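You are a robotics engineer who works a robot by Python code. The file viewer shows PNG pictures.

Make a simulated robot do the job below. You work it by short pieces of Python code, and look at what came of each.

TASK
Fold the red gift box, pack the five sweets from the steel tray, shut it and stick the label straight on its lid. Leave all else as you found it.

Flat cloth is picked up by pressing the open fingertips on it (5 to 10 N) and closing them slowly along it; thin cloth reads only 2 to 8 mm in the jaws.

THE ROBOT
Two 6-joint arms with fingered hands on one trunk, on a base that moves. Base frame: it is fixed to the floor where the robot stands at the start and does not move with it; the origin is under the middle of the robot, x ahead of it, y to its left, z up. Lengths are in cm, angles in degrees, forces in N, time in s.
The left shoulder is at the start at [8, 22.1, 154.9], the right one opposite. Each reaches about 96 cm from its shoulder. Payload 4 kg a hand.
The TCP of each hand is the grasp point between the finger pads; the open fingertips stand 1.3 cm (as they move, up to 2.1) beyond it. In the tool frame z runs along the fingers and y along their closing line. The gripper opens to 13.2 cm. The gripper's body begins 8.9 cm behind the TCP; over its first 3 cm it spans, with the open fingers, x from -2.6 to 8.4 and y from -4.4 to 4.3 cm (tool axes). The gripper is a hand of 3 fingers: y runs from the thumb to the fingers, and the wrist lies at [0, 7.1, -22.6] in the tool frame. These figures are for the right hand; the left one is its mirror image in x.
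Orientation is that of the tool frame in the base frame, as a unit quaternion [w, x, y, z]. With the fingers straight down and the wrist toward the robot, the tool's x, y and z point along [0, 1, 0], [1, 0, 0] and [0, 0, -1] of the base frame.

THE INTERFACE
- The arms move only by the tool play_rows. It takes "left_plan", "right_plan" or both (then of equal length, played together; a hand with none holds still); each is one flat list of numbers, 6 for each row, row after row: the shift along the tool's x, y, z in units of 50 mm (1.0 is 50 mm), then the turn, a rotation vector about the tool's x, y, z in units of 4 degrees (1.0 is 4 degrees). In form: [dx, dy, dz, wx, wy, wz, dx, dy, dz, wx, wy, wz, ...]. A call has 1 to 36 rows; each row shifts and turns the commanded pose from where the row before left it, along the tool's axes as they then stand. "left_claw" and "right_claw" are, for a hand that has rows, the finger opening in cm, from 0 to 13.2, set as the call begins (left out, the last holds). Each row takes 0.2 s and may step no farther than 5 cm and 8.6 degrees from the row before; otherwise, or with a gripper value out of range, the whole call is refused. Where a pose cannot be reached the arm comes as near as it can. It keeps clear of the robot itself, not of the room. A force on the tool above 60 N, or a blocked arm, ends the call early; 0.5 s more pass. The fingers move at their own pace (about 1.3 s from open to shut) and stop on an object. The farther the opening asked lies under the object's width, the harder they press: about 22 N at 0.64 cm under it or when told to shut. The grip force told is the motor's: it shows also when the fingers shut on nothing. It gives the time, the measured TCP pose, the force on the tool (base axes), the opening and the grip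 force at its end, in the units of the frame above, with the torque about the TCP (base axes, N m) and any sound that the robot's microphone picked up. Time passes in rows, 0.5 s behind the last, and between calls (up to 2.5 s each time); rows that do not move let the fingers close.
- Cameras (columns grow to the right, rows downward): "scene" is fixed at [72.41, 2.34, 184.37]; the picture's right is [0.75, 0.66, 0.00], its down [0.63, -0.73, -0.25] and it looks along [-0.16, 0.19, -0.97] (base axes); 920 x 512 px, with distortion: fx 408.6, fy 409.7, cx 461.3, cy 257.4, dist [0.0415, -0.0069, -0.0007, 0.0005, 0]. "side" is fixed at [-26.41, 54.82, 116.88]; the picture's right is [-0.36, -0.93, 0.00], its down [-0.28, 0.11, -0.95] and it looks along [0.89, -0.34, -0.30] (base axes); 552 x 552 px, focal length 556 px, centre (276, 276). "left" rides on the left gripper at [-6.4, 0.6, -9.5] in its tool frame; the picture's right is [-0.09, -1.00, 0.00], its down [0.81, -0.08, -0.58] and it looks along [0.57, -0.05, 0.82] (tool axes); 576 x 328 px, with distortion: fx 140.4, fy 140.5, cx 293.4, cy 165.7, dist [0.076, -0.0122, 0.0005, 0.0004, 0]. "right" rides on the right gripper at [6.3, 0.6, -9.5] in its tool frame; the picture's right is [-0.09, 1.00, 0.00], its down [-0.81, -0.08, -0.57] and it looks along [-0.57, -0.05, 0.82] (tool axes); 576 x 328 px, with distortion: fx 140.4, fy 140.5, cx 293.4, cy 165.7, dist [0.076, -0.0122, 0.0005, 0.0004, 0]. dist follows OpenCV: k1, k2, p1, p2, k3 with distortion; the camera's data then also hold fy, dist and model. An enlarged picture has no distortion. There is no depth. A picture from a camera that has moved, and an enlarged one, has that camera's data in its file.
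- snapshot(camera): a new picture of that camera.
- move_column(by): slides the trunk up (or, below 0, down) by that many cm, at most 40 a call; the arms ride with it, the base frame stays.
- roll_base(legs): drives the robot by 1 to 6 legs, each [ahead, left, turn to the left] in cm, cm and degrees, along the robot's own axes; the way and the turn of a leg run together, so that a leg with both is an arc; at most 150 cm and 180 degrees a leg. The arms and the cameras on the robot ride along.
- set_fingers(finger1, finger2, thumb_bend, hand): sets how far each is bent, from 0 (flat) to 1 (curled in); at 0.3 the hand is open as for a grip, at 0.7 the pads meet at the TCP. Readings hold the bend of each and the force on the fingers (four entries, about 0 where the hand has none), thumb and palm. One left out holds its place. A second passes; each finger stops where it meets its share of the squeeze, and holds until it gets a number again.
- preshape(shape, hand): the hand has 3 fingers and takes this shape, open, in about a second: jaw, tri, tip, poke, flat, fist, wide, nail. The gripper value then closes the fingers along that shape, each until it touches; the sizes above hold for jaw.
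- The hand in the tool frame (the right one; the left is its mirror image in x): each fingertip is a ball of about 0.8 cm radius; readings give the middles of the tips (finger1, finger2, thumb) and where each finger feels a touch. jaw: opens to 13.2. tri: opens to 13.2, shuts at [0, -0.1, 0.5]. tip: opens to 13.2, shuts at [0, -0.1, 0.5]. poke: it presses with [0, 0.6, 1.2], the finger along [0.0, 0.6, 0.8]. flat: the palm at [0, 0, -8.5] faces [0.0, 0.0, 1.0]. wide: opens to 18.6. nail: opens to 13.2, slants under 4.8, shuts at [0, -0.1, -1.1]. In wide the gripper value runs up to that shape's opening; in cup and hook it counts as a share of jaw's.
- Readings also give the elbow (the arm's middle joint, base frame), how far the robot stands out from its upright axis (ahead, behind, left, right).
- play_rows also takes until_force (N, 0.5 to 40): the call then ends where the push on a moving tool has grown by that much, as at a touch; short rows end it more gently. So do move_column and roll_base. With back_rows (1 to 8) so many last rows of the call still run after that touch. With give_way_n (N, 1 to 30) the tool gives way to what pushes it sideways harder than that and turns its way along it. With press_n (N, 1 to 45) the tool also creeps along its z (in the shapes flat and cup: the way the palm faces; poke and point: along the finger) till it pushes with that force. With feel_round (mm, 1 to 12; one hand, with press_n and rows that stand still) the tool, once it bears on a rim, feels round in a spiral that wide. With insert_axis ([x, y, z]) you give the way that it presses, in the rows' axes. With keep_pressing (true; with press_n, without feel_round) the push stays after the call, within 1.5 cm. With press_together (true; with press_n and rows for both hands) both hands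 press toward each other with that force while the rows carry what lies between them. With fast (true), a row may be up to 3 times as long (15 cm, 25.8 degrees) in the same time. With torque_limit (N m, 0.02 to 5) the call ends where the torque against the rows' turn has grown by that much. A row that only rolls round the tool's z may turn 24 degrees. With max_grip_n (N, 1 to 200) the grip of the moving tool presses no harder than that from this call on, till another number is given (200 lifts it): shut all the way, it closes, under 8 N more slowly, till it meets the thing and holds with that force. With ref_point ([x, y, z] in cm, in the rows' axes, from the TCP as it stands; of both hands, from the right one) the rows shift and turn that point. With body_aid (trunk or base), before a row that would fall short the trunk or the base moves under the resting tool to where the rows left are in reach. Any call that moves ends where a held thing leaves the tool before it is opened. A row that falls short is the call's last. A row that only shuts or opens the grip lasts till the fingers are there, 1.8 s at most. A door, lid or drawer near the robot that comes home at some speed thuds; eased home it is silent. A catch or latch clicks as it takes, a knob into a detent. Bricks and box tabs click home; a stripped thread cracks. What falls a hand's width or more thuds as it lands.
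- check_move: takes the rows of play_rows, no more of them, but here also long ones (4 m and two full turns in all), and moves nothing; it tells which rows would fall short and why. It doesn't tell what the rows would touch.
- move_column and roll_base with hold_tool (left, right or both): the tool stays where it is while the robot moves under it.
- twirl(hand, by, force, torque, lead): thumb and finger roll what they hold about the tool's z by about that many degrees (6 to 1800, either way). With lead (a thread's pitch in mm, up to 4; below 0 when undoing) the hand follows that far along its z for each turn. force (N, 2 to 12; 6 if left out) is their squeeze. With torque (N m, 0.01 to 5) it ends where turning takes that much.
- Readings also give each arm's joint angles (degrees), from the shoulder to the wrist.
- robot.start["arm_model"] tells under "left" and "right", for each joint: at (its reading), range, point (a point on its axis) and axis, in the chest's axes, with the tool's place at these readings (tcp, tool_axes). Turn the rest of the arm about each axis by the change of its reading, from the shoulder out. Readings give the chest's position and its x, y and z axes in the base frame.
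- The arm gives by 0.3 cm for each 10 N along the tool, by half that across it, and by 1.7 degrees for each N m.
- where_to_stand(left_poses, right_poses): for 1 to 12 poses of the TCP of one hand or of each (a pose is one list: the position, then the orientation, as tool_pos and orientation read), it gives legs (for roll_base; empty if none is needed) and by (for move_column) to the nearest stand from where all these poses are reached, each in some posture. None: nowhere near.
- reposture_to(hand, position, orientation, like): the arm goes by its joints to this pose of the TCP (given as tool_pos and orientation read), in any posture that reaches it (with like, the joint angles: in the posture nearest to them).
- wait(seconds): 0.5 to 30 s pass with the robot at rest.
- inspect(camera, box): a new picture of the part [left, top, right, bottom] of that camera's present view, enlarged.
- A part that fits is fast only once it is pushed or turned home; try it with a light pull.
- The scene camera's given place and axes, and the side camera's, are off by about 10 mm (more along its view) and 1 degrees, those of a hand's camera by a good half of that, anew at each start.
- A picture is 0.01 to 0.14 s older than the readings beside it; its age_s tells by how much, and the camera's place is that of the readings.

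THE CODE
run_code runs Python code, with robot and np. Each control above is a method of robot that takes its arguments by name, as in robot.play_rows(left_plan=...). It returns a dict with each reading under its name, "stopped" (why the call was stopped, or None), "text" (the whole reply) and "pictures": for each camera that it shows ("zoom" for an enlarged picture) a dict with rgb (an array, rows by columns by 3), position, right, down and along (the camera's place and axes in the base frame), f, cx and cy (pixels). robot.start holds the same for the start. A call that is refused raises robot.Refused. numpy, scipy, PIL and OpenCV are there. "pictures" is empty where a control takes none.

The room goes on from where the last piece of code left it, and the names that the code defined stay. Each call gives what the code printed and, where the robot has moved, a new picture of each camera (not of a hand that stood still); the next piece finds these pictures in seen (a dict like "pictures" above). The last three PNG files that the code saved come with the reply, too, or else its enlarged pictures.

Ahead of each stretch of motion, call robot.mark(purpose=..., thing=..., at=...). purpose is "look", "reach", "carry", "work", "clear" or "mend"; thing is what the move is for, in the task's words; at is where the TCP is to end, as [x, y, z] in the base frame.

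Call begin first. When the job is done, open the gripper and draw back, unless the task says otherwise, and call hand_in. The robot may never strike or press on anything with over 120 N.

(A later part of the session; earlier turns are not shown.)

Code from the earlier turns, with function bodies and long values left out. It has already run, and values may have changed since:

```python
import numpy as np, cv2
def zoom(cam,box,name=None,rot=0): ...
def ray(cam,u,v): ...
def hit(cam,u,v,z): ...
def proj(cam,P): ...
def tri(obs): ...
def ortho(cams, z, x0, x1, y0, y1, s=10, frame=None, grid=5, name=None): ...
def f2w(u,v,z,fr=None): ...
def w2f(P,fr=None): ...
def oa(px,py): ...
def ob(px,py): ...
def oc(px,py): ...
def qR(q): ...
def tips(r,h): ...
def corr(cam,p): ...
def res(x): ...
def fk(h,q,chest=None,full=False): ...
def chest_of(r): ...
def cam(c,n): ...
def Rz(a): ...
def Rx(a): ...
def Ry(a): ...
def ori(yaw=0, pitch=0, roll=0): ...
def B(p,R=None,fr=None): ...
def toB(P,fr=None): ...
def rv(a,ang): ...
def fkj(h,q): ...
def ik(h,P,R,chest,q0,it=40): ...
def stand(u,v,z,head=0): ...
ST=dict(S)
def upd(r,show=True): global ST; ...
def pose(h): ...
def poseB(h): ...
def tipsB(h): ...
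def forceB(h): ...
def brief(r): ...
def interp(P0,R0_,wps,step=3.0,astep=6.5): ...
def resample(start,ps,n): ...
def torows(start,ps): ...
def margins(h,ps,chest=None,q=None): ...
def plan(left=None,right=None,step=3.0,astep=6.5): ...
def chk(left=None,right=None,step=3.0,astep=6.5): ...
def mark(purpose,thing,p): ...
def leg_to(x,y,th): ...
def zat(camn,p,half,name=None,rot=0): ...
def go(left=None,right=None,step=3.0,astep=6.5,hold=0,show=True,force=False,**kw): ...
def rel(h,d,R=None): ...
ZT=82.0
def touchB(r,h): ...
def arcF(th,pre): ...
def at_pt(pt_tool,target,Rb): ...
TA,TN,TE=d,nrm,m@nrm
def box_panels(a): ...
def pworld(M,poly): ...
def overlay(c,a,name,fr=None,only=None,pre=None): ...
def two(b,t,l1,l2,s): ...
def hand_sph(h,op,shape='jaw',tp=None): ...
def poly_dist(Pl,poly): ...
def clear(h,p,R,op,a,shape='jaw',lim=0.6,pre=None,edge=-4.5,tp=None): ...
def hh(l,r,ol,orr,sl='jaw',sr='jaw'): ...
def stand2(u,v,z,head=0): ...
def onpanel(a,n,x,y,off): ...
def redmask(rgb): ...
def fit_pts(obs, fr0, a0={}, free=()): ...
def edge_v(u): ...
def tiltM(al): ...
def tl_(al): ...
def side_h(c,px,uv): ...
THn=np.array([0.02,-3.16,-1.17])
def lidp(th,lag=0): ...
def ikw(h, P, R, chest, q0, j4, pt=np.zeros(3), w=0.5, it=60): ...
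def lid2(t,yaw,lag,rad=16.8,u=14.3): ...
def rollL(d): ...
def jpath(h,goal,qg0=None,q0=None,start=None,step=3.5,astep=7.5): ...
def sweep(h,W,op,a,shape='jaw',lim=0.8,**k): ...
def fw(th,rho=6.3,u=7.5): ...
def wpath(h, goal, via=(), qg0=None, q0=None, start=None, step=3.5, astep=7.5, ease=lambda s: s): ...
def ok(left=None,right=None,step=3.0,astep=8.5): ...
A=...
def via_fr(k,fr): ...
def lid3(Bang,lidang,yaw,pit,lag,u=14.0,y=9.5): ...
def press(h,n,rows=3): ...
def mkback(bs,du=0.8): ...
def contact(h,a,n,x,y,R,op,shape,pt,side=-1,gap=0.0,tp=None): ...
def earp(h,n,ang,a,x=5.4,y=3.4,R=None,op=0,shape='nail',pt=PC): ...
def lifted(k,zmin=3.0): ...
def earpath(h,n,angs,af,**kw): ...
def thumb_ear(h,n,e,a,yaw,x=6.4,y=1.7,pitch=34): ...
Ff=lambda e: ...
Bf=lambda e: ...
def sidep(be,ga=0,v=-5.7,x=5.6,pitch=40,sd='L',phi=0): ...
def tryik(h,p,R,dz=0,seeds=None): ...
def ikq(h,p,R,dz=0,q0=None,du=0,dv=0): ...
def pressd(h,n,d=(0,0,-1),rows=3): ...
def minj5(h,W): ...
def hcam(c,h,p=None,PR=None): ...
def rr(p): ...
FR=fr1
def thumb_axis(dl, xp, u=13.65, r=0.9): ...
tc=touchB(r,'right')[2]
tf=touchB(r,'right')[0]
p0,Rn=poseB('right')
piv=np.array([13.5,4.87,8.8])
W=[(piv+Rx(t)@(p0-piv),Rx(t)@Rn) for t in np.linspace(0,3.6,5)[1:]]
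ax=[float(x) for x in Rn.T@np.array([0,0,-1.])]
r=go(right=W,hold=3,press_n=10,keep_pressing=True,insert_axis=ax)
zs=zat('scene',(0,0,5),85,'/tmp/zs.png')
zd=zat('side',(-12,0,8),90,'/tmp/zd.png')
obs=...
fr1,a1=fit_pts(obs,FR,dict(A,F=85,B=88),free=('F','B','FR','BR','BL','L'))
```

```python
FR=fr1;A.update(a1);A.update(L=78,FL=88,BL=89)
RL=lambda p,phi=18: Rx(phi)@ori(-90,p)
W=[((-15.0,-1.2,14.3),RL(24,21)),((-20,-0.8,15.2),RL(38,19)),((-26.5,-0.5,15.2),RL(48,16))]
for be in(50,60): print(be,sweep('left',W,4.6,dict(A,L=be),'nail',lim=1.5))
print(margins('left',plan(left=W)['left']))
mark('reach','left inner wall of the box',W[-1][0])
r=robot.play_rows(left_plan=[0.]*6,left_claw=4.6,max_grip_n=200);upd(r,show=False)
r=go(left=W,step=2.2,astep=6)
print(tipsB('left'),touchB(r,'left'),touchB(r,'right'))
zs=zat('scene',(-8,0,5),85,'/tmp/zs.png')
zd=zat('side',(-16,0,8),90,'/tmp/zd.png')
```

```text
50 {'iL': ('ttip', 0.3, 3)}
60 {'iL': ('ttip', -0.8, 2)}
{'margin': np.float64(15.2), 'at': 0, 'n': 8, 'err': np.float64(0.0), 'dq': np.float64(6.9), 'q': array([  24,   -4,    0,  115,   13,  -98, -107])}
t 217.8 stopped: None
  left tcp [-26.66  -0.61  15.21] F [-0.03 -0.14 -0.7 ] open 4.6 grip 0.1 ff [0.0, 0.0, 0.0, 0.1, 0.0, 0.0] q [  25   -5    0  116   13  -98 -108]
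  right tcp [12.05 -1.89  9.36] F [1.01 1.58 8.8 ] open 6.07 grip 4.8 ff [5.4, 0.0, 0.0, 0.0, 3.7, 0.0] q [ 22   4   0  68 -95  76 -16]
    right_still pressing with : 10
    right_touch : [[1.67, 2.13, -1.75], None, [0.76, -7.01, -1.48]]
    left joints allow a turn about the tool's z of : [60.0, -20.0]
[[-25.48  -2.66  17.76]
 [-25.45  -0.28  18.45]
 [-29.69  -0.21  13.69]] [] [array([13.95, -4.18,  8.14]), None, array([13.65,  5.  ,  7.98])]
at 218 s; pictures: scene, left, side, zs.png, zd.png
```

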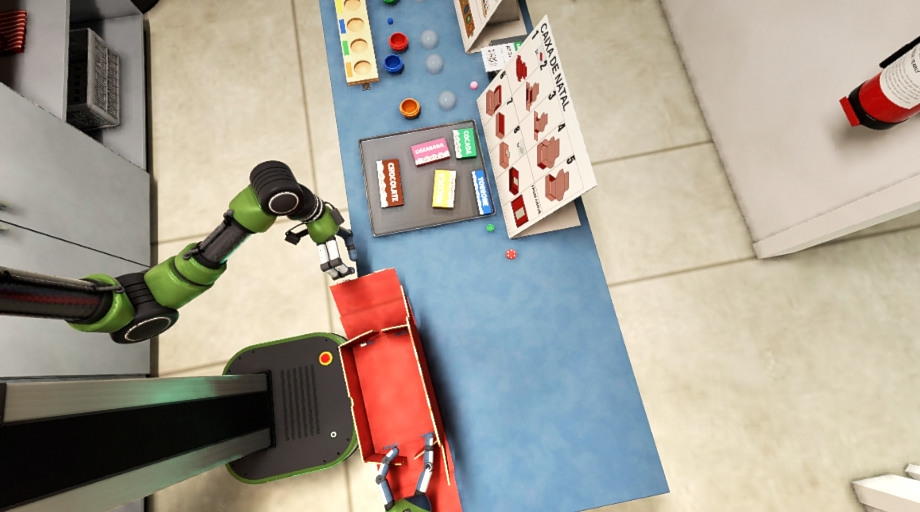

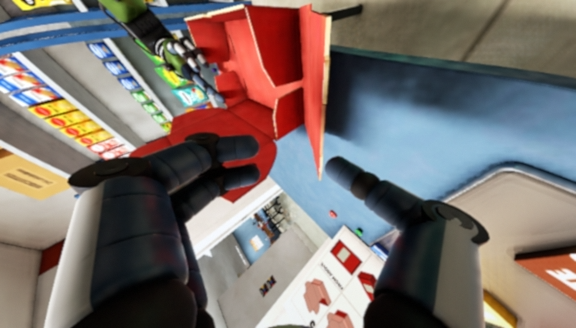

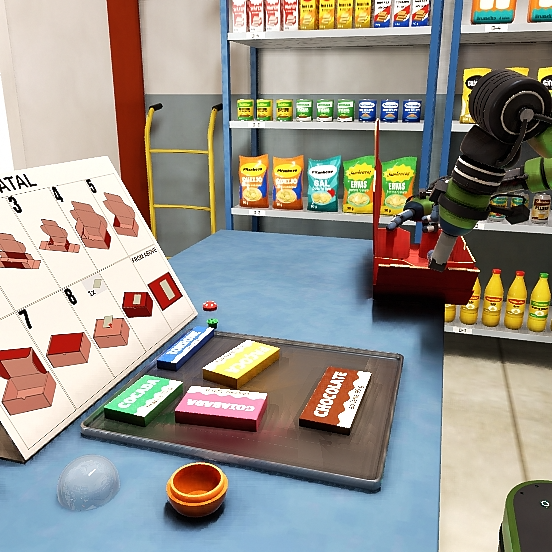

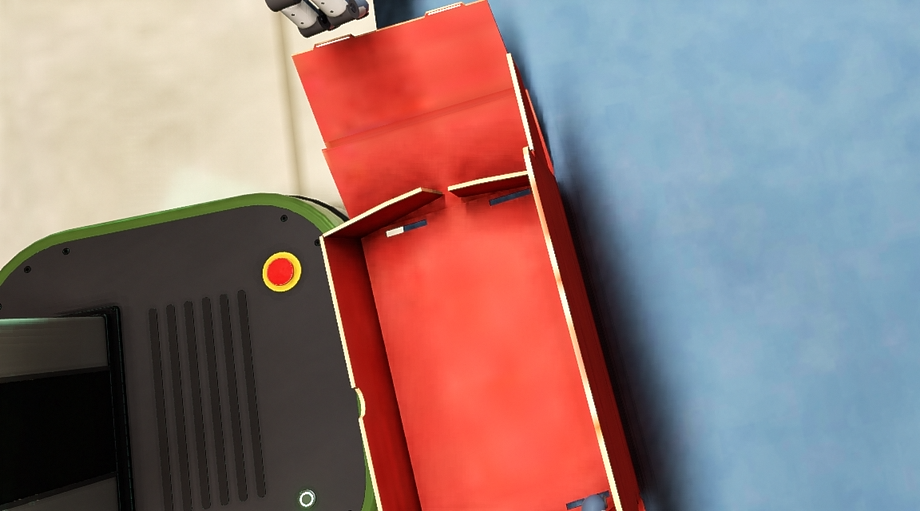

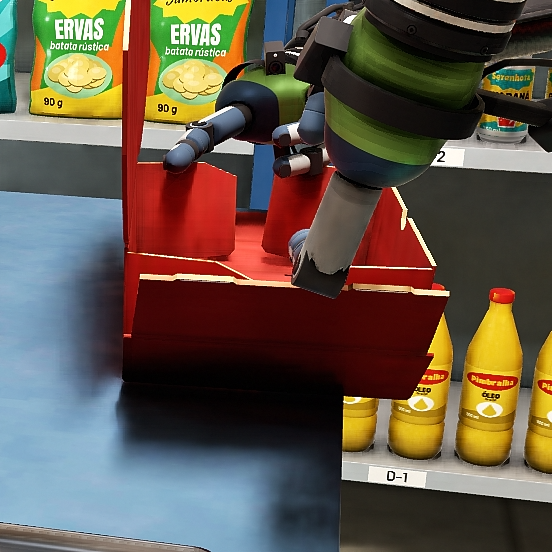

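```python
obs=[(zs,('iL',-8.05,-7.6),(293,56)),(zs,('L',-8.25,-8.35),(323,151)),(zs,('F',-12.35,-8.1,0),(322,238)),(zs,('F',0,-8.1,0),(357,403)),(zs,('base',-12,4.35),(510,198)),(zs,('base',-12,-4.35),(406.5,228.5)),
(zs,('BL',-7.75,6.3,0),(450,188)),(zs,('FL',-7.75,-6.3,0),(421,189)),(zs,('FL',-7.75,-.3,0),(442,194)),
(zd,('iL',-8.05,7.6),(140,275)),(zd,('iL',-8.05,-7.6),(448,292)),(zd,('L',-8.25,8.35,-.12),(124,335)),(zd,('L',-8.25,-8.35,-.12),(432,355)),(zd,('L',0,8.35,-.12),(122,380)),(zd,('F',-12.35,-8.1,0),(434,269))]
fr1,a1=fit_pts(obs,FR,dict(A,L=42,iL=0),free=('F','BL','FL','L','iL'))
def need(h,p,R,op,shape,sd='L',tp=None,names=('fprox','fmid','ftip')):
    # smallest fold (outer wall to 90, then inner wall) that the fingers force
    Sx,N=hand_sph(h,op,shape,tp);k=np.isin(N,names);Wp=Sx[k,:3]@R.T+np.array(p);rad=Sx[k,3];last=None
    for t in np.arange(270,20,-0.5):
        a={sd:min(t,90),'i'+sd:max(t-90,0)};M,poly=box_panels(a)['i'+sd];Lc=(Wp-M[:3,3])@M[:3,:3]
        d=poly_dist(Lc,poly)-rad-0.125;i=np.argmin(d)
        if d[i]<0: return float(t),str(N[k][i]),round(float(min(abs(Lc[i,0]),8.05)),1),round(float(Lc[i,1]),1)
    return None
FTm=np.array([0,3.12,-1.15])
for (u,z,p,phi) in[(-25.5,8.5,62,10),(-23,11.3,55,12),(-20,13.2,48,14),(-17,14.3,42,16),(-14,14.5,38,18),(-12,14.3,35,18),(-10,13.5,32,18),(-8.5,12.3,29,18),(-7.5,10.6,26,18),(-7.2,9,22,17),(-7.2,7.5,18,16),(-7.2,6,14,15),(-7.2,4.8,10,14)]:
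    P_=at_pt(FTm,(u,0,z),RL(p,phi));
    n=need('left',*P_,4.6,'nail');t=n[0] if n else 40
    print((u,z,p),n,'thumb',P_[0]+P_[1]@THn,clear('left',*P_,4.6,dict(A,L=min(t,90),iL=max(t-90,0),FL=90,BL=90),'nail',lim=0.9,edge=-4),ikq('left',*P_)[1])
```

```text
fit [ 63.09 -11.44] -32.58 {'B': 86.1, 'F': 85.3, 'lid': 0.5, 'FL': 79.0, 'FR': 67.2, 'dR': 6.0, 'BR': 69.7, 'BL': 83.2, 'L': 37.3, 'iL': 0.9} res 0.24
(-25.5, 8.5, 62) (41.5, 'fmid', 8.1, 0.8) thumb [-28.47   0.98   3.05] {'iL': ('fmid', -0.1), 'table': ('tprox', 0.6)} 27
(-23, 11.3, 55) (54.5, 'fmid', 8.1, 0.7) thumb [-26.62   1.09   6.28] {'iL': ('fmid', -0.1)} 26
(-20, 13.2, 48) (67.5, 'fmid', 8.1, 0.6) thumb [-24.22   1.15   8.69] {'iL': ('fmid', -0.1)} 25
(-17, 14.3, 42) (79.0, 'fmid', 8.1, 0.6) thumb [-21.68   1.17  10.28] {'iL': ('fmid', -0.0)} 25
(-14, 14.5, 38) (89.5, 'fmid', 7.9, 0.5) thumb [-18.96   1.21  10.84] {'iL': ('fmid', -0.1)} 26
(-12, 14.3, 35) (106.0, 'fmid', 7.0, -1.8) thumb [-17.16   1.13  10.9 ] {'iL': ('fmid', -0.0)} 24
(-10, 13.5, 32) (130.5, 'ftip', 4.7, -1.1) thumb [-15.34   1.04  10.36] {'iL': ('ftip', -0.0)} 23
(-8.5, 12.3, 29) (152.0, 'ftip', 4.8, -1.1) thumb [-14.     0.95   9.43] {'L': ('ttip', 0.9), 'sL': ('ttip', 0.9), 'iL': ('ftip', -0.0)} 23
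(-7.5, 10.6, 26) (174.0, 'ftip', 4.8, -1.1) thumb [-13.15   0.86   8.01] {'BL': ('ttip', 0.4), 'L': ('ttip', -0.4), 'sL': ('ttip', -0.3), 'iL': ('ftip', -0.0)} 23
(-7.2, 9, 22) (192.0, 'ftip', 4.8, -1.1) thumb [-13.03   0.7    6.77] {'FL': ('ttip', 0.9), 'BL': ('ttip', -0.2), 'L': ('ttip', -0.5), 'sL': ('ttip', 0.7), 'iL': ('ftip', -0.0)} 21
(-7.2, 7.5, 18) (207.5, 'ftip', 5.0, -1.2) thumb [-13.18   0.55   5.66] {'FL': ('ttip', 0.7), 'BL': ('ttip', -0.0), 'L': ('ttip', -0.3), 'iL': ('ftip', -0.0)} 20
(-7.2, 6, 14) (220.5, 'ftip', 5.6, -1.2) thumb [-13.3    0.41   4.56] {'FL': ('ttip', 0.6), 'BL': ('ttip', 0.1), 'L': ('ttip', -0.2), 'iL': ('ftip', -0.0)} 18
(-7.2, 4.8, 10) (228.5, 'ftip', 6.2, -1.2) thumb [-13.39   0.28   3.77] {'FL': ('ttip', 0.5), 'BL': ('ttip', 0.2), 'L': ('ttip', -0.1), 'iL': ('ftip', -0.0)} 16
at 218 s; pictures: none, as the robot has not moved
```

```python
A.update(L=37.3,FL=79,BL=83)
KP=[(-28.6,13.5,52,12),(-28.3,9.8,54,10),(-26,8.8,54,10),(-23,10.9,50,12),(-20,12.7,46,14),(-17,13.7,42,15),(-14.2,14.0,38,16),(-12.2,13.8,35,16),(-10.4,13.1,32,16),(-9,12,29,16),(-8.1,10.6,26,15),(-7.8,9,22,14),(-7.7,7.5,18,13),(-7.7,6,13,12),(-7.7,4.8,9,11)]
WL=[at_pt(FTm,(u,0,z),RL(p,phi)) for u,z,p,phi in KP]
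for k,P_ in zip(KP,WL):
    n=need('left',*P_,4.6,'nail') if k[0]>-28 else None;t=max(n[0],37.3) if n else 37.3
    print(k,n,'thumb',P_[0]+P_[1]@THn,clear('left',*P_,4.6,dict(A,L=min(t,90),iL=max(t-90,0),FL=90,BL=90),'nail',lim=0.9,edge=-4),ikq('left',*P_)[1])
print(sweep('left',WL[:2],4.6,A,'nail',lim=1.5)); print(ok(left=WL))
print('tray right edge in box frame',toB(np.r_[np.array(TA[:2])*18.6+np.array(TN[:2])*29,ZT]))
```

```text
(-28.6, 13.5, 52, 12) None thumb [-32.48   1.05   8.68] {} 20
(-28.3, 9.8, 54, 10) None thumb [-32.01   0.9    4.81] {} 24
(-26, 8.8, 54, 10) (41.5, 'fmid', 8.1, 0.8) thumb [-29.71   0.9    3.81] {'iL': ('fmid', -0.0)} 27
(-23, 10.9, 50, 12) (54.5, 'fmid', 8.0, 0.7) thumb [-27.05   1.02   6.21] {'iL': ('fmid', -0.1)} 26
(-20, 12.7, 46, 14) (67.0, 'fmid', 7.8, 0.6) thumb [-24.38   1.11   8.34] {'iL': ('fmid', -0.1)} 26
(-17, 13.7, 42, 15) (78.5, 'fmid', 7.6, 0.6) thumb [-21.68   1.1    9.66] {'iL': ('fmid', -0.1)} 25
(-14.2, 14.0, 38, 16) (89.0, 'fmid', 7.4, 0.6) thumb [-19.16   1.08  10.3 ] {'iL': ('fmid', -0.1)} 24
(-12.2, 13.8, 35, 16) (105.5, 'fmid', 6.5, -1.7) thumb [-17.36   1.01  10.36] {'iL': ('fmid', -0.0)} 23
(-10.4, 13.1, 32, 16) (129.5, 'ftip', 4.2, -1.2) thumb [-15.74   0.93   9.92] {'iL': ('ftip', -0.0)} 22
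(-9, 12, 29, 16) (152.0, 'ftip', 4.2, -1.2) thumb [-14.5    0.85   9.1 ] {'iL': ('ftip', -0.0)} 21
(-8.1, 10.6, 26, 15) (172.5, 'ftip', 4.2, -1.2) thumb [-13.75   0.73   7.96] {'BL': ('ttip', 0.9), 'L': ('ttip', 0.2), 'sL': ('ttip', 0.3), 'iL': ('ftip', -0.0)} 20
(-7.8, 9, 22, 14) (192.5, 'ftip', 4.2, -1.2) thumb [-13.63   0.58   6.74] {'BL': ('ttip', 0.4), 'L': ('ttip', 0.1), 'iL': ('ftip', -0.0)} 19
(-7.7, 7.5, 18, 13) (210.0, 'ftip', 4.5, -1.2) thumb [-13.68   0.45   5.63] {'BL': ('ttip', 0.5), 'L': ('ttip', 0.2), 'iL': ('ftip', -0.0)} 17
(-7.7, 6, 13, 12) (223.5, 'ftip', 5.1, -1.2) thumb [-13.82   0.31   4.64] {'BL': ('ttip', 0.6), 'L': ('ttip', 0.3), 'iL': ('ftip', -0.0)} 15
(-7.7, 4.8, 9, 11) (231.5, 'ftip', 5.8, -1.2) thumb [-13.91   0.2    3.86] {'FL': ('ttip', 0.9), 'BL': ('ttip', 0.7), 'L': ('ttip', 0.4), 'iL': ('ftip', -0.0)} 14
{'iL': ('ftip', 1.4, 3)}
(True, 'every row is in reach')
tray right edge in box frame [-37.95   3.07   0.  ]
at 218 s; pictures: scene, side
```

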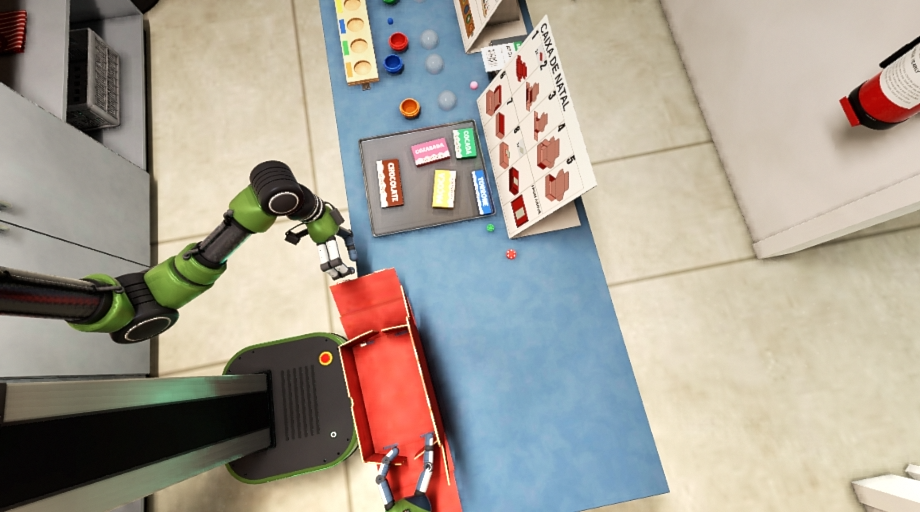

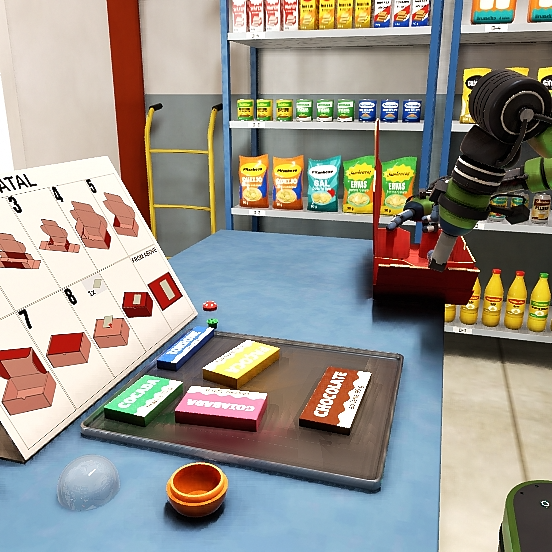

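```python
mark('reach','left inner wall of the box',WL[1][0])
r=go(left=WL[:2],step=2.5,show=False)
mark('work','left inner wall of the box (roll it over)',WL[8][0])
r=go(left=WL[2:7],step=1.8)
print(tipsB('left'),touchB(r,'left'))
r=go(left=WL[7:9],step=0.8,until_force=6)
print(tipsB('left'),touchB(r,'left'),touchB(r,'right'))
zs=zat('scene',(0,0,5),85,'/tmp/zs.png')
```

```text
t 221.9 stopped: None
  left tcp [-15.76   0.65  11.04] F [-1.14 -0.25 -1.7 ] open 4.6 grip 0.1 ff [0.6, 0.0, 0.0, 0.0, 0.0, 0.0] q [  0  -7   0 114  -3 -91 -85]
  right tcp [12.03 -1.9   9.41] F [ 0.49  0.54 11.6 ] open 6.06 grip 5.3 ff [4.3, 0.0, 0.1, 0.1, 5.8, 0.0] q [ 22   4   0  68 -95  76 -16]
    left_touch : [[-1.19, 5.65, -1.43], None, None]
    right_still pressing with : 10
    right_touch : [[1.77, 2.23, -1.9], None, [0.83, -7.0, -1.47]]
    left joints allow a turn about the tool's z of : [70.0, -40.0]
[[-14.06  -1.32  13.35]
 [-14.02   1.06  14.02]
 [-19.03   0.9   10.07]] [array([-12.19,  -1.76,  15.15]), None, None]
t 223.8 stopped: None
  left tcp [-12.5    0.78  10.65] F [-0.61 -0.15  0.5 ] open 4.54 grip 0.0 ff [0.9, 0.0, 0.1, 0.0, 0.1, 0.0] q [-10  -6   0 113 -12 -94 -76]
  right tcp [12.03 -1.91  9.41] F [ 0.65  0.29 11.  ] open 6.04 grip 5.0 ff [4.6, 0.1, 0.1, 0.0, 5.7, 0.0] q [ 22   4   0  68 -95  76 -16]
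    left_touch : [[-1.27, 5.49, -1.23], None, None]
    right_still pressing with : 10
    right_touch : [[1.74, 2.18, -1.84], None, [0.77, -6.98, -1.52]]
    left joints allow a turn about the tool's z of : [80.0, -40.0]
[[-10.34  -1.11  12.71]
 [-10.47   1.23  13.43]
 [-15.86   0.93  10.04]] [array([-8.48, -1.54, 14.08]), None, None] [array([14.04, -4.24,  8.12]), None, array([13.65,  4.96,  8.07])]
at 224 s; pictures: scene, left, side, zs.png
```

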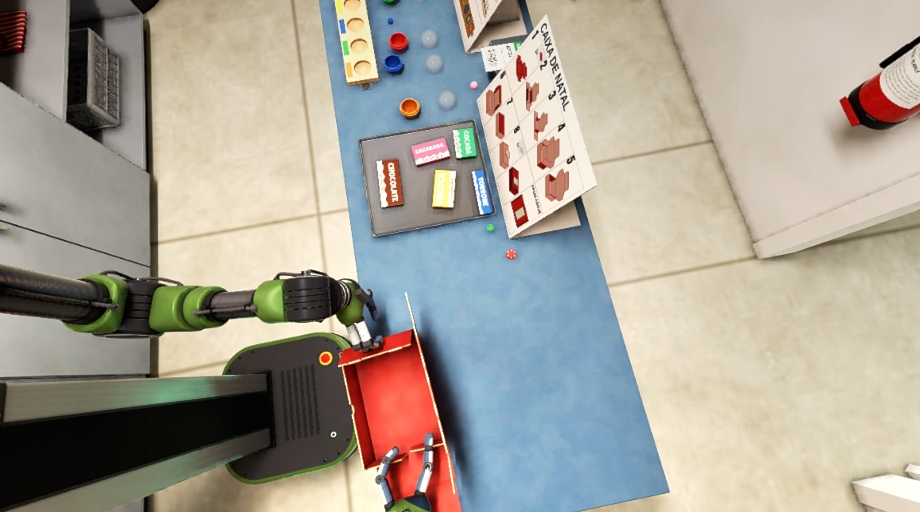

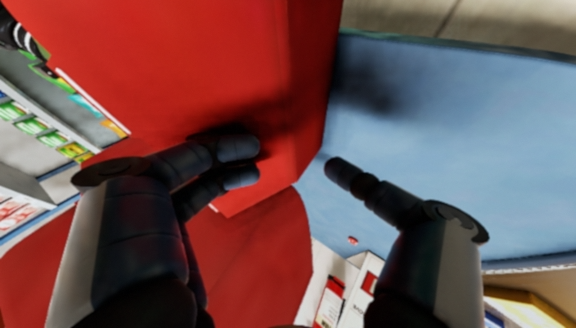

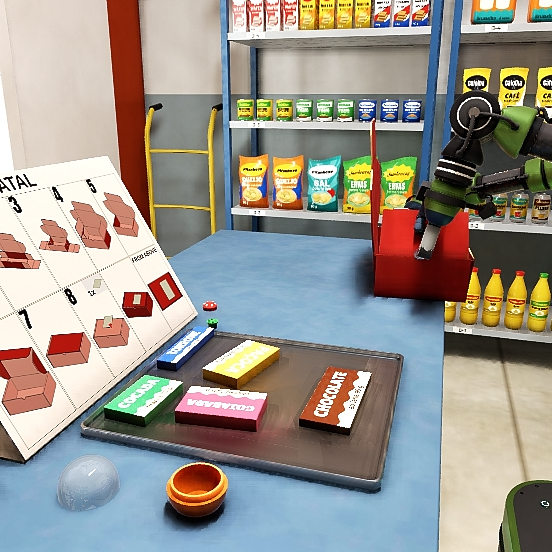

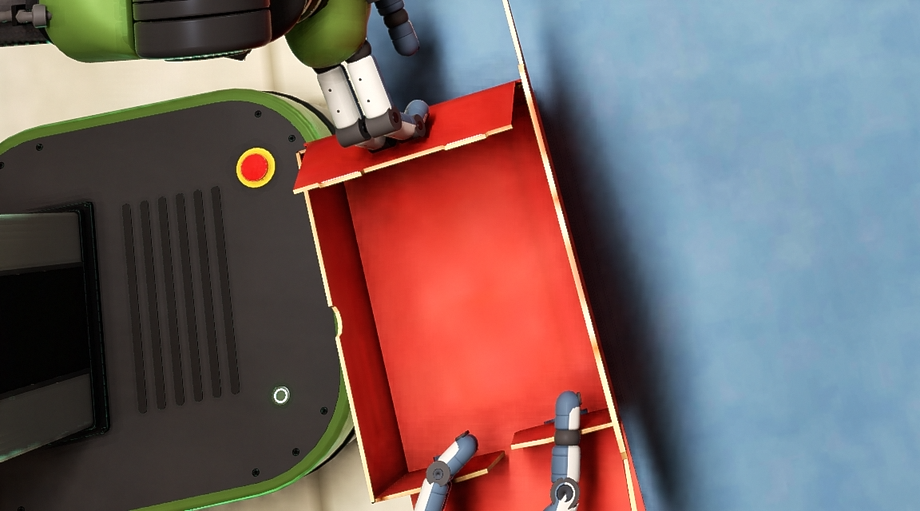

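```python
zd=zat('side',(-12,0,8),90,'/tmp/zd.png')
zs2=zat('scene',(-9,0,9),45,'/tmp/zs2.png')
obs=[(zs,('iL',-8.05,-7.6,0),(294,191)),(zs,('iL',-8.05,7.6,0),(512,127)),(zs,('iL',0,7.9,-.12),(517,82)),(zs,('F',0,-8.1,0),(333,321)),(zs,('FR',0,-7.9,0),(375,500)),(zs,('FR',7.75,-6.3,0),(488,472)),(zs,('FR',7.75,-.3,0),(503,453)),
(zs,('BR',7.75,6.3,0),(513,447)),(zs,('BR',0,7.9,0),(612,424)),(zs,('base',12.35,-8.12),(408,473))]
fr1,a1=fit_pts(obs,FR,dict(A,L=90,iL=30,FR=88,BR=88),free=('F','B','BR','FR','iL','L'))
overlay(zs,a1,'/tmp/zs_o.png',fr=fr1,only=['base','F','B','FR','BR','iL','L'])
print(toB(np.r_[fr1[0],ZT]))
```

```text
fit [ 64.14 -12.18] -32.48 {'B': 89.1, 'F': 85.1, 'lid': 0.5, 'FL': 79.0, 'FR': 85.4, 'dR': 6.0, 'BR': 93.4, 'BL': 83.0, 'L': 90.8, 'iL': 25.1} res 0.39
[ 1.44 -0.05  0.  ]
at 224 s; pictures: zd.png, zs2.png, zs_o.png
```

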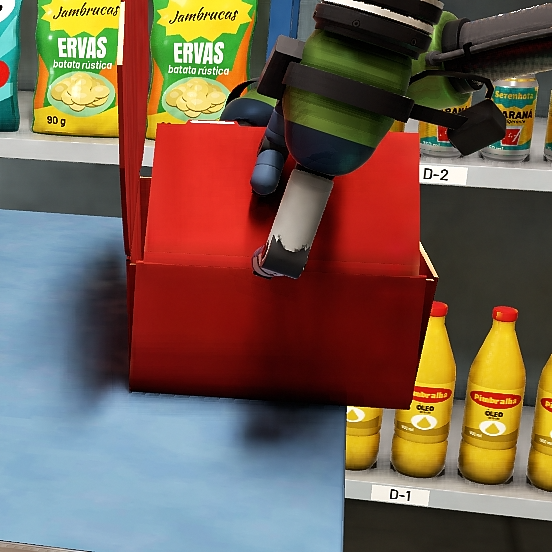

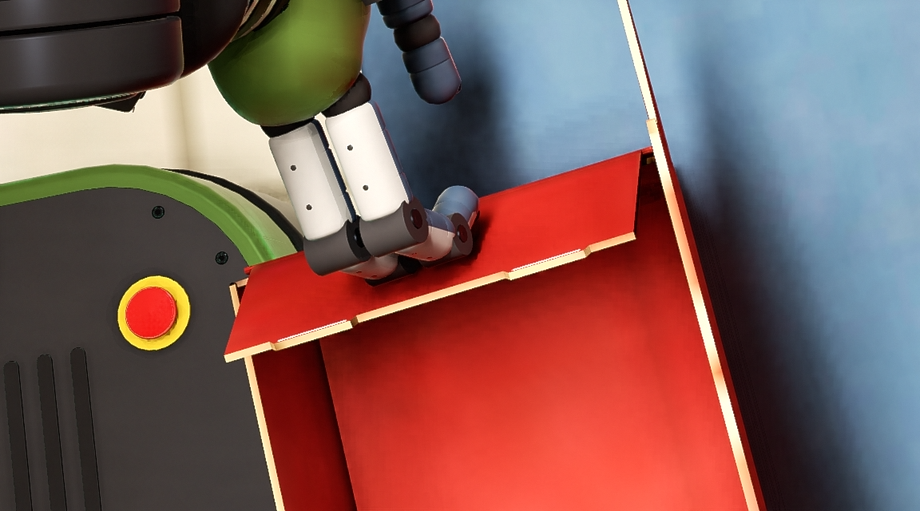

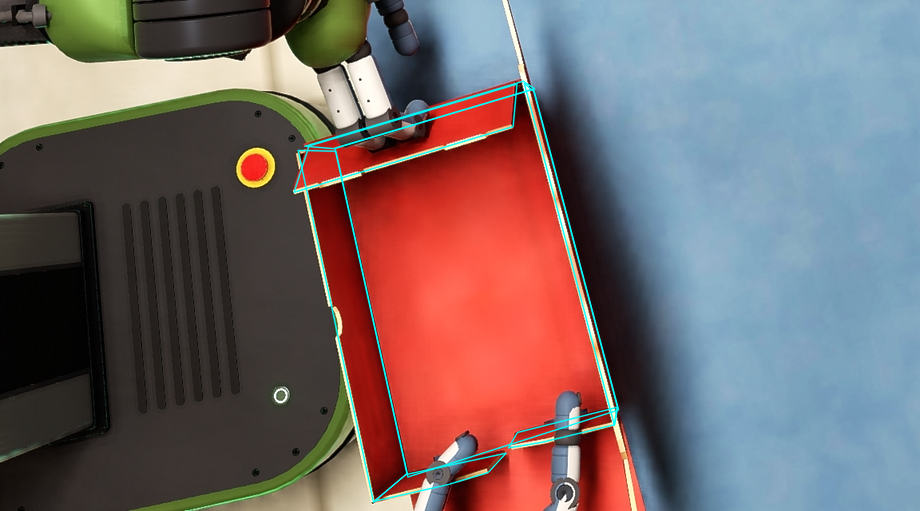

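```python
FR=fr1;A.update(a1)
mark('work','left inner wall of the box (roll it over)',WL[11][0])
r=go(left=WL[8:12],step=0.8,until_force=5)
print(tipsB('left'),touchB(r,'left'),touchB(r,'right'))
zs=zat('scene',(0,0,5),85,'/tmp/zs.png')
overlay(zs,dict(A,iL=102),'/tmp/zs_o.png',only=['base','F','B','FR','BR','iL','L'])
zd=zat('side',(-12,0,8),90,'/tmp/zd.png')
```

```text
t 226.9 stopped: None
  left tcp [-10.22   0.47   6.99] F [ 0.25 -0.2   2.5 ] open 4.66 grip 0.0 ff [2.5, 0.1, 0.1, 0.0, 0.0, 0.1] q [-21  -2   0 104 -22 -97 -65]
  right tcp [10.62 -1.82  9.4 ] F [ 0.09  1.72 10.3 ] open 6.04 grip 5.1 ff [4.5, 0.1, 0.1, 0.0, 5.8, 0.0] q [ 22   4   0  68 -95  76 -16]
    left_touch : [[-1.61, 2.86, -0.19], None, None]
    right_still pressing with : 10
    right_touch : [[1.74, 2.17, -1.81], None, [0.82, -6.99, -1.52]]
    left joints allow a turn about the tool's z of : [90.0, -40.0]
[[ -7.55  -1.23   8.83]
 [ -7.81   1.13   9.39]
 [-13.64   0.46   6.91]] [array([-7.64, -1.39,  7.83]), None, None] [array([12.61, -4.14,  8.11]), None, array([12.22,  5.06,  8.01])]
at 227 s; pictures: scene, left, side, zs.png, zs_o.png, zd.png
```

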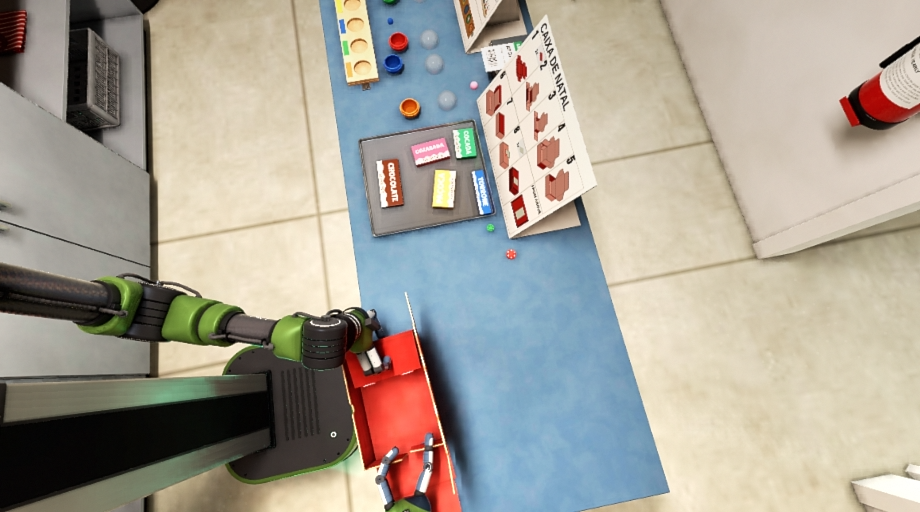

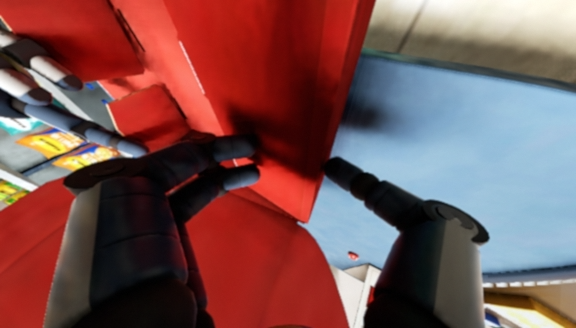

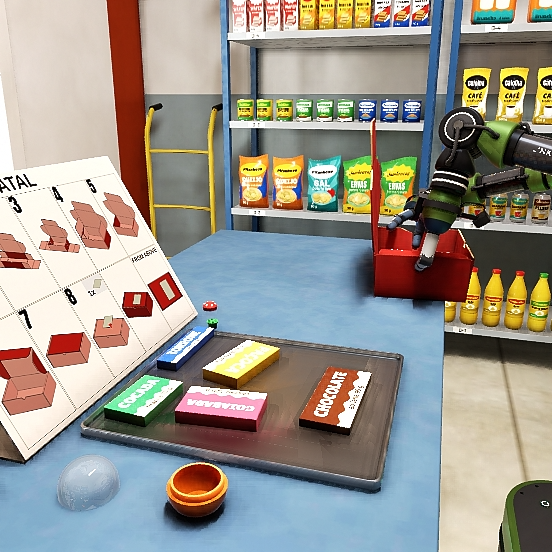

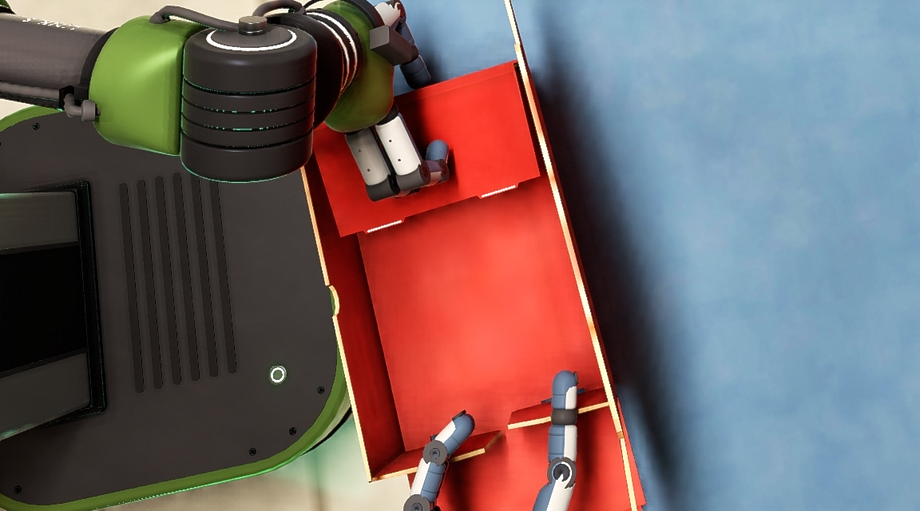

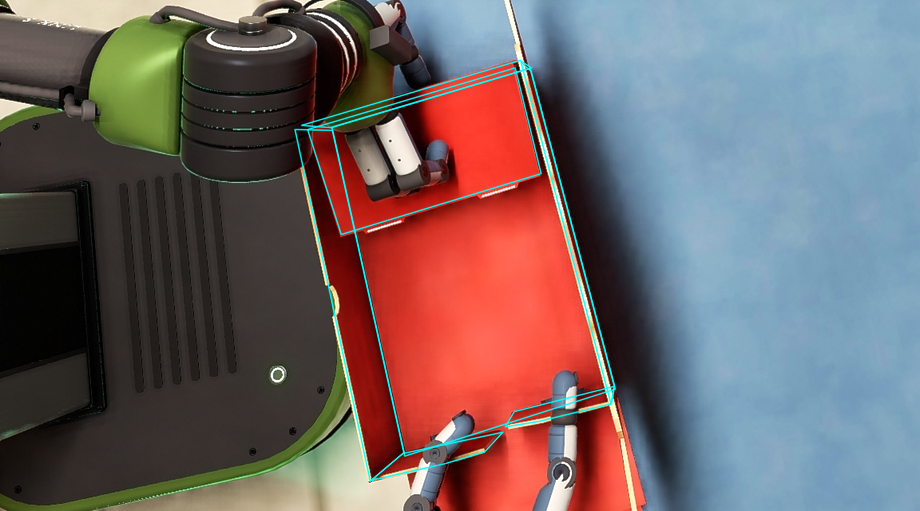

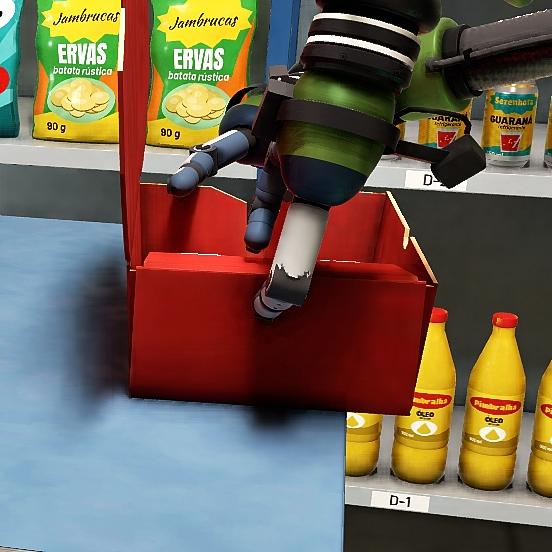

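```python
mark('work','left inner wall of the box (roll it over)',WL[14][0])
r=go(left=WL[12:15],step=0.7,until_force=7)
print(tipsB('left'),touchB(r,'left'),touchB(r,'right'))
zs=zat('scene',(0,0,5),85,'/tmp/zs.png')
```

```text
t 228.9 stopped: None
  left tcp [-10.54   0.36   3.14] F [0.84 0.54 2.1 ] open 4.67 grip 0.0 ff [2.2, 0.0, 0.0, 0.0, 0.0, 0.1] q [ -27    3    0   92  -33 -102  -60]
  right tcp [10.64 -1.82  9.37] F [-0.45 -0.41  9.  ] open 6.05 grip 4.9 ff [2.9, 0.0, 0.0, 0.0, 6.5, 0.0] q [ 22   4   0  68 -94  76 -16]
    left_touch : [[-1.56, 2.84, -0.1], None, None]
    right_still pressing with : 10
    right_touch : [[1.75, 2.19, -1.77], None, [0.81, -7.05, -1.53]]
    left joints allow a turn about the tool's z of : [100.0, -30.0]
[[ -7.63  -0.99   4.34]
 [ -7.69   1.26   4.9 ]
 [-13.88   0.19   3.85]] [array([-7.75, -1.26,  3.36]), None, None] [array([12.6 , -4.16,  8.07]), None, array([12.25,  5.12,  7.98])]
at 229 s; pictures: scene, left, side, zs.png
```

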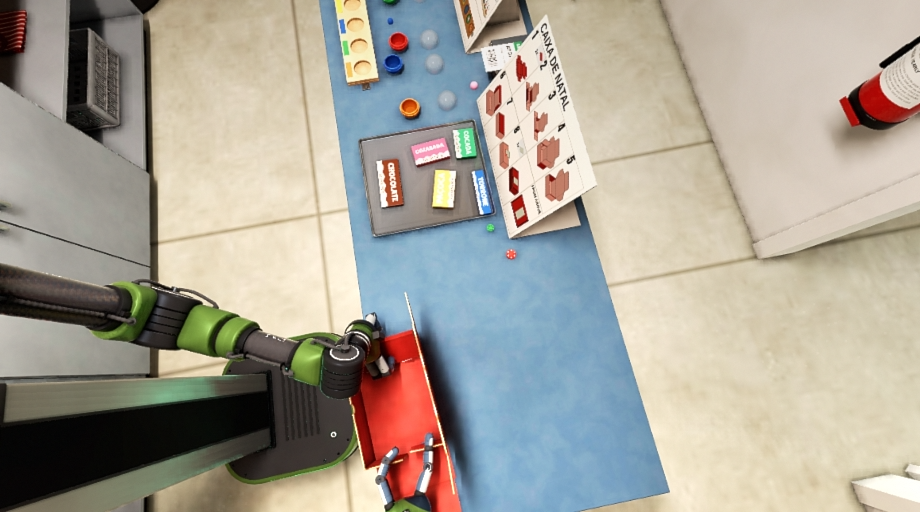

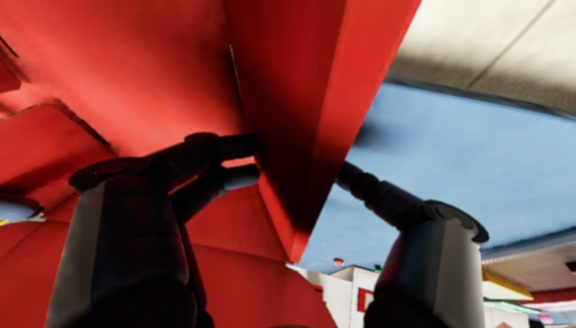

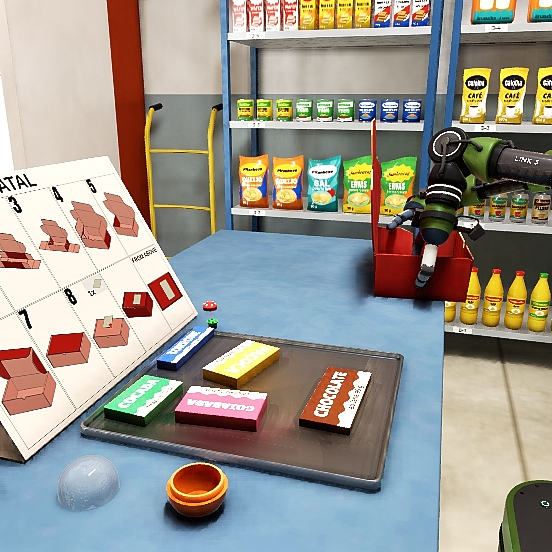

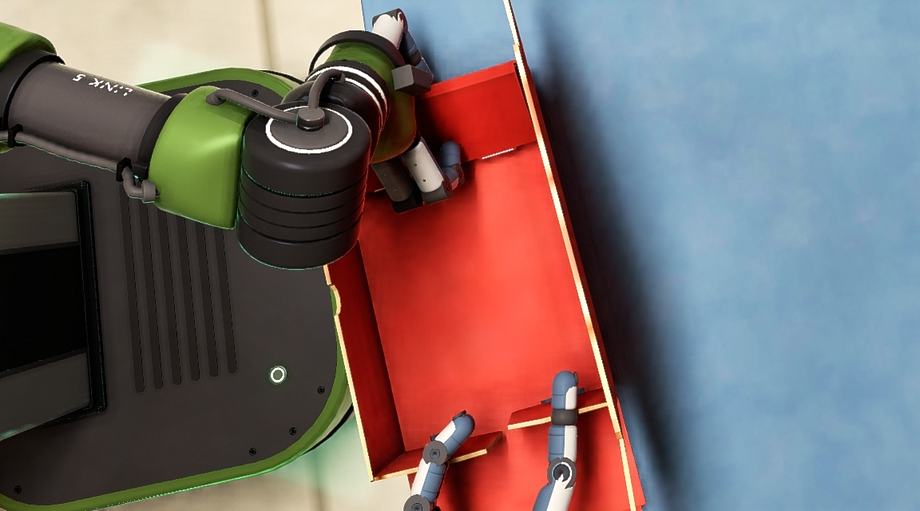

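```python
print(ST['left_bend'])
mark('work','left inner wall of the box (press out against the ears)',poseB('left')[0])
r=robot.set_fingers(finger1=0.88,finger2=0.88,hand='left');upd(r)
print(ST['left_bend'],tipsB('left'),touchB(r,'left'),touchB(r,'right'))
zs=zat('scene',(-4,0,5),60,'/tmp/zs.png')
zl=zoom('left',[160,0,460,280],'/tmp/zl.png')
```

```text
[0.59, 0.6, 0.48]
t 230.0 stopped: None
  left tcp [-10.62   0.36   3.  ] F [ 2.48 -0.91 -1.1 ] open 4.28 grip 1.2 ff [0.0, 2.7, 0.0, 0.0, 0.0, 0.0] q [ -27    3    0   92  -33 -102  -60]
  right tcp [10.66 -1.85  9.36] F [ 0.64 -0.07  9.1 ] open 6.06 grip 4.7 ff [2.7, 0.0, 0.1, 0.1, 6.7, 0.1] q [ 22   4   0  68 -94  76 -16]
    left_mean force : [1.53, -1.05, 1.32]
    left_touch : [None, [0.86, 1.1, -0.21], None]
    right_mean force : [0.33, -0.85, 8.8]
    right_still pressing with : 10
    right_touch : [[1.79, 2.29, -1.93], None, [0.85, -6.89, -1.5]]
[0.63, 0.7, 0.48] [[ -8.34  -0.95   3.75]
 [ -9.1    1.34   4.17]
 [-13.96   0.19   3.72]] [None, array([-9.57,  1.13,  3.53]), None] [array([12.78, -4.29,  8.04]), None, array([12.24,  4.93,  7.95])]
at 230 s; pictures: scene, left, side, zs.png, zl.png
```

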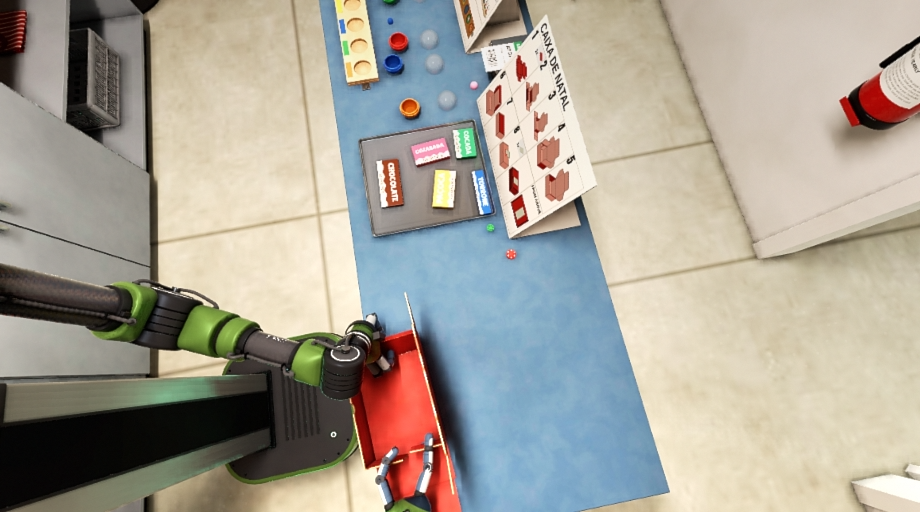

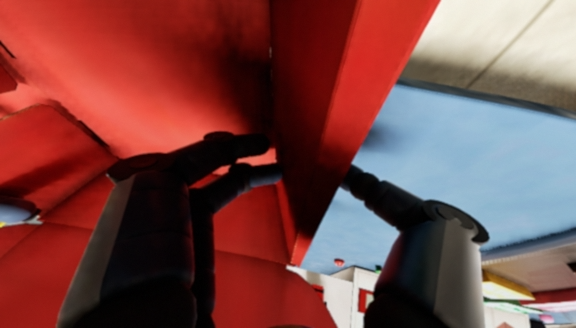

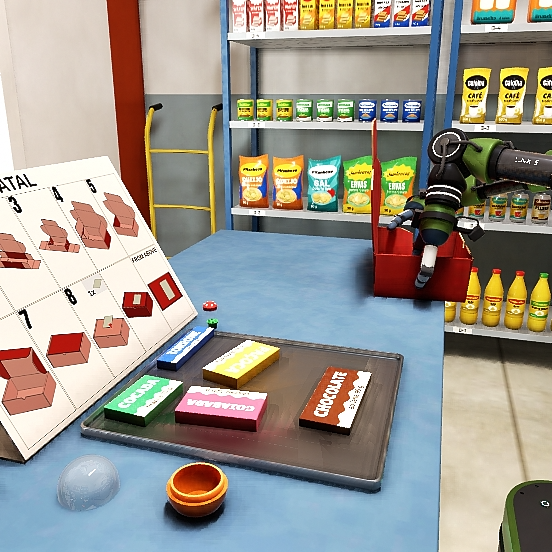

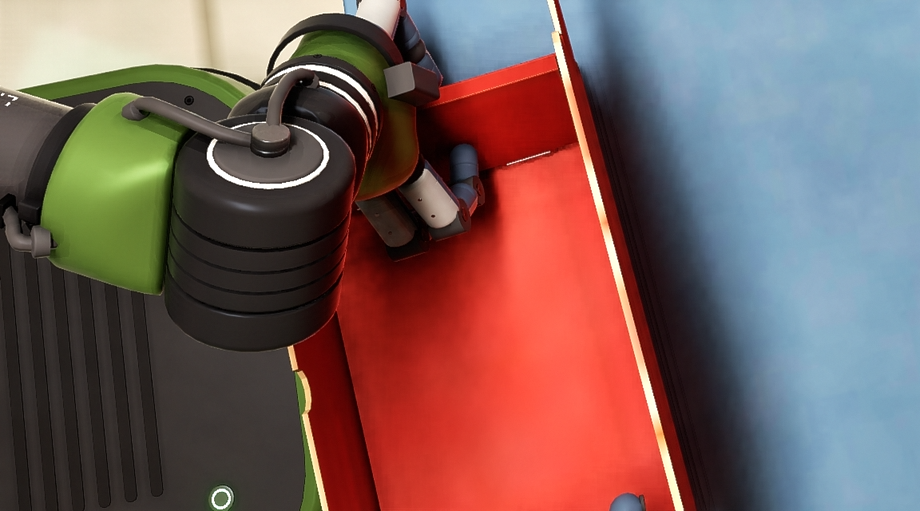

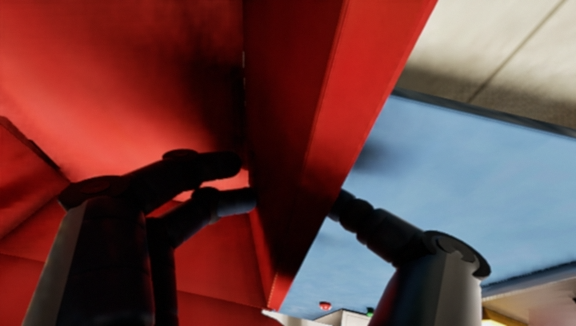

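```python
r=robot.wait(seconds=1.0);upd(r)
print(ST['left_bend'],tipsB('left'),touchB(r,'left'))
```

```text
t 231.2 stopped: None
  left tcp [-10.61   0.36   3.03] F [ 3.17  0.24 -0.4 ] open 4.26 grip 1.0 ff [0.0, 2.5, 0.0, 0.0, 0.0, 0.0] q [ -27    3    0   92  -33 -102  -60]
  right tcp [10.66 -1.85  9.35] F [1.59 0.3  9.1 ] open 6.06 grip 4.2 ff [2.6, 0.1, 0.0, 0.0, 6.6, 0.1] q [ 22   4   0  68 -94  76 -16]
    left_mean force : [2.55, -1.24, -0.41]
    left_touch : [None, [0.99, 0.89, -0.29], None]
    right_mean force : [0.79, -0.76, 8.99]
    right_still pressing with : 10
    right_touch : [[1.82, 2.23, -1.93], None, [0.81, -6.89, -1.5]]
[0.63, 0.71, 0.48] [[ -8.32  -0.95   3.77]
 [ -9.34   1.31   4.34]
 [-13.95   0.19   3.75]] [None, array([-9.77,  1.25,  3.63]), None]
at 231 s; pictures: scene, side
```

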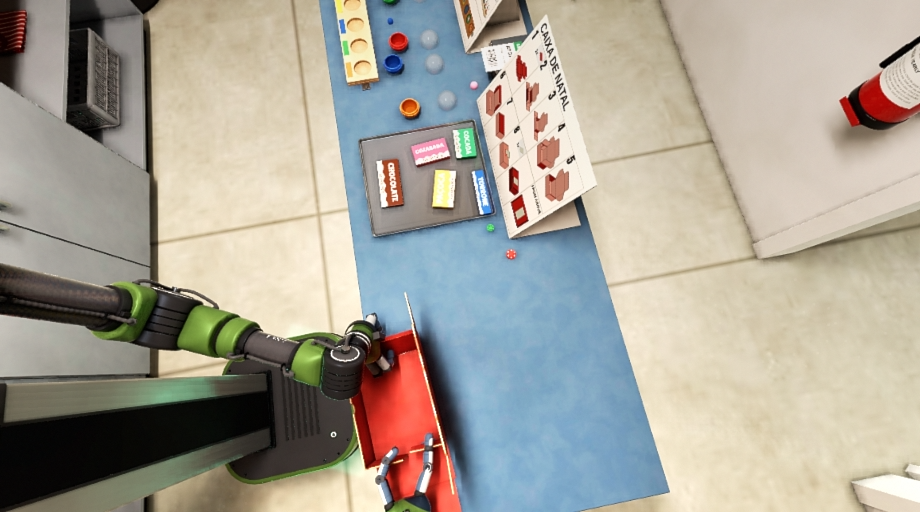

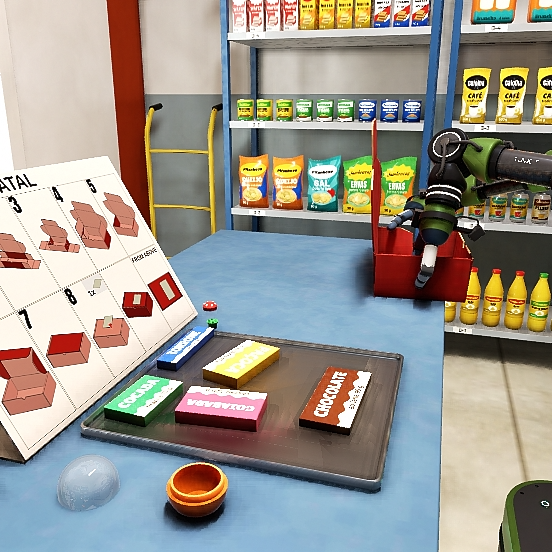

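```python
r=go(left=[rel('left',(-0.35,0,0)),rel('left',(-0.7,0,0))],hold=4,left_claw=0)
print(ST['left_bend'],tipsB('left'),touchB(r,'left'))
zs=zat('scene',(-4,0,5),60,'/tmp/zs.png')
```

```text
t 232.5 stopped: None
  left tcp [-11.21   0.35   2.99] F [3.67 0.56 0.  ] open 1.87 grip 22.5 ff [10.3, 10.3, 0.1, 0.1, 17.3, 0.0] q [ -26    3    0   93  -33 -102  -60]
  right tcp [10.65 -1.85  9.36] F [ 0.36 -0.01  9.6 ] open 6.16 grip 4.7 ff [3.0, 0.0, 0.0, 0.0, 6.2, 0.0] q [ 22   4   0  68 -95  76 -16]
    left_mean force : [2.5, -1.27, 0.15]
    left_touch : [[-1.49, 0.79, -0.45], [0.83, 0.54, -0.42], [-0.01, -1.54, -1.32]]
    right_mean force : [0.39, -0.49, 9.53]
    right_still pressing with : 10
    right_touch : [[1.76, 2.33, -1.9], None, [0.82, -6.96, -1.5]]
    left joints allow a turn about the tool's z of : [100.0, -30.0]
[0.72, 0.73, 0.48] [[-10.12  -1.05   4.09]
 [-10.18   1.31   4.33]
 [-13.58   0.15   3.92]] [array([-10.49,  -1.22,   3.26]), array([-10.74,   1.06,   3.64]), array([-12.93,   0.12,   4.04])]
at 233 s; pictures: scene, left, side, zs.png
```

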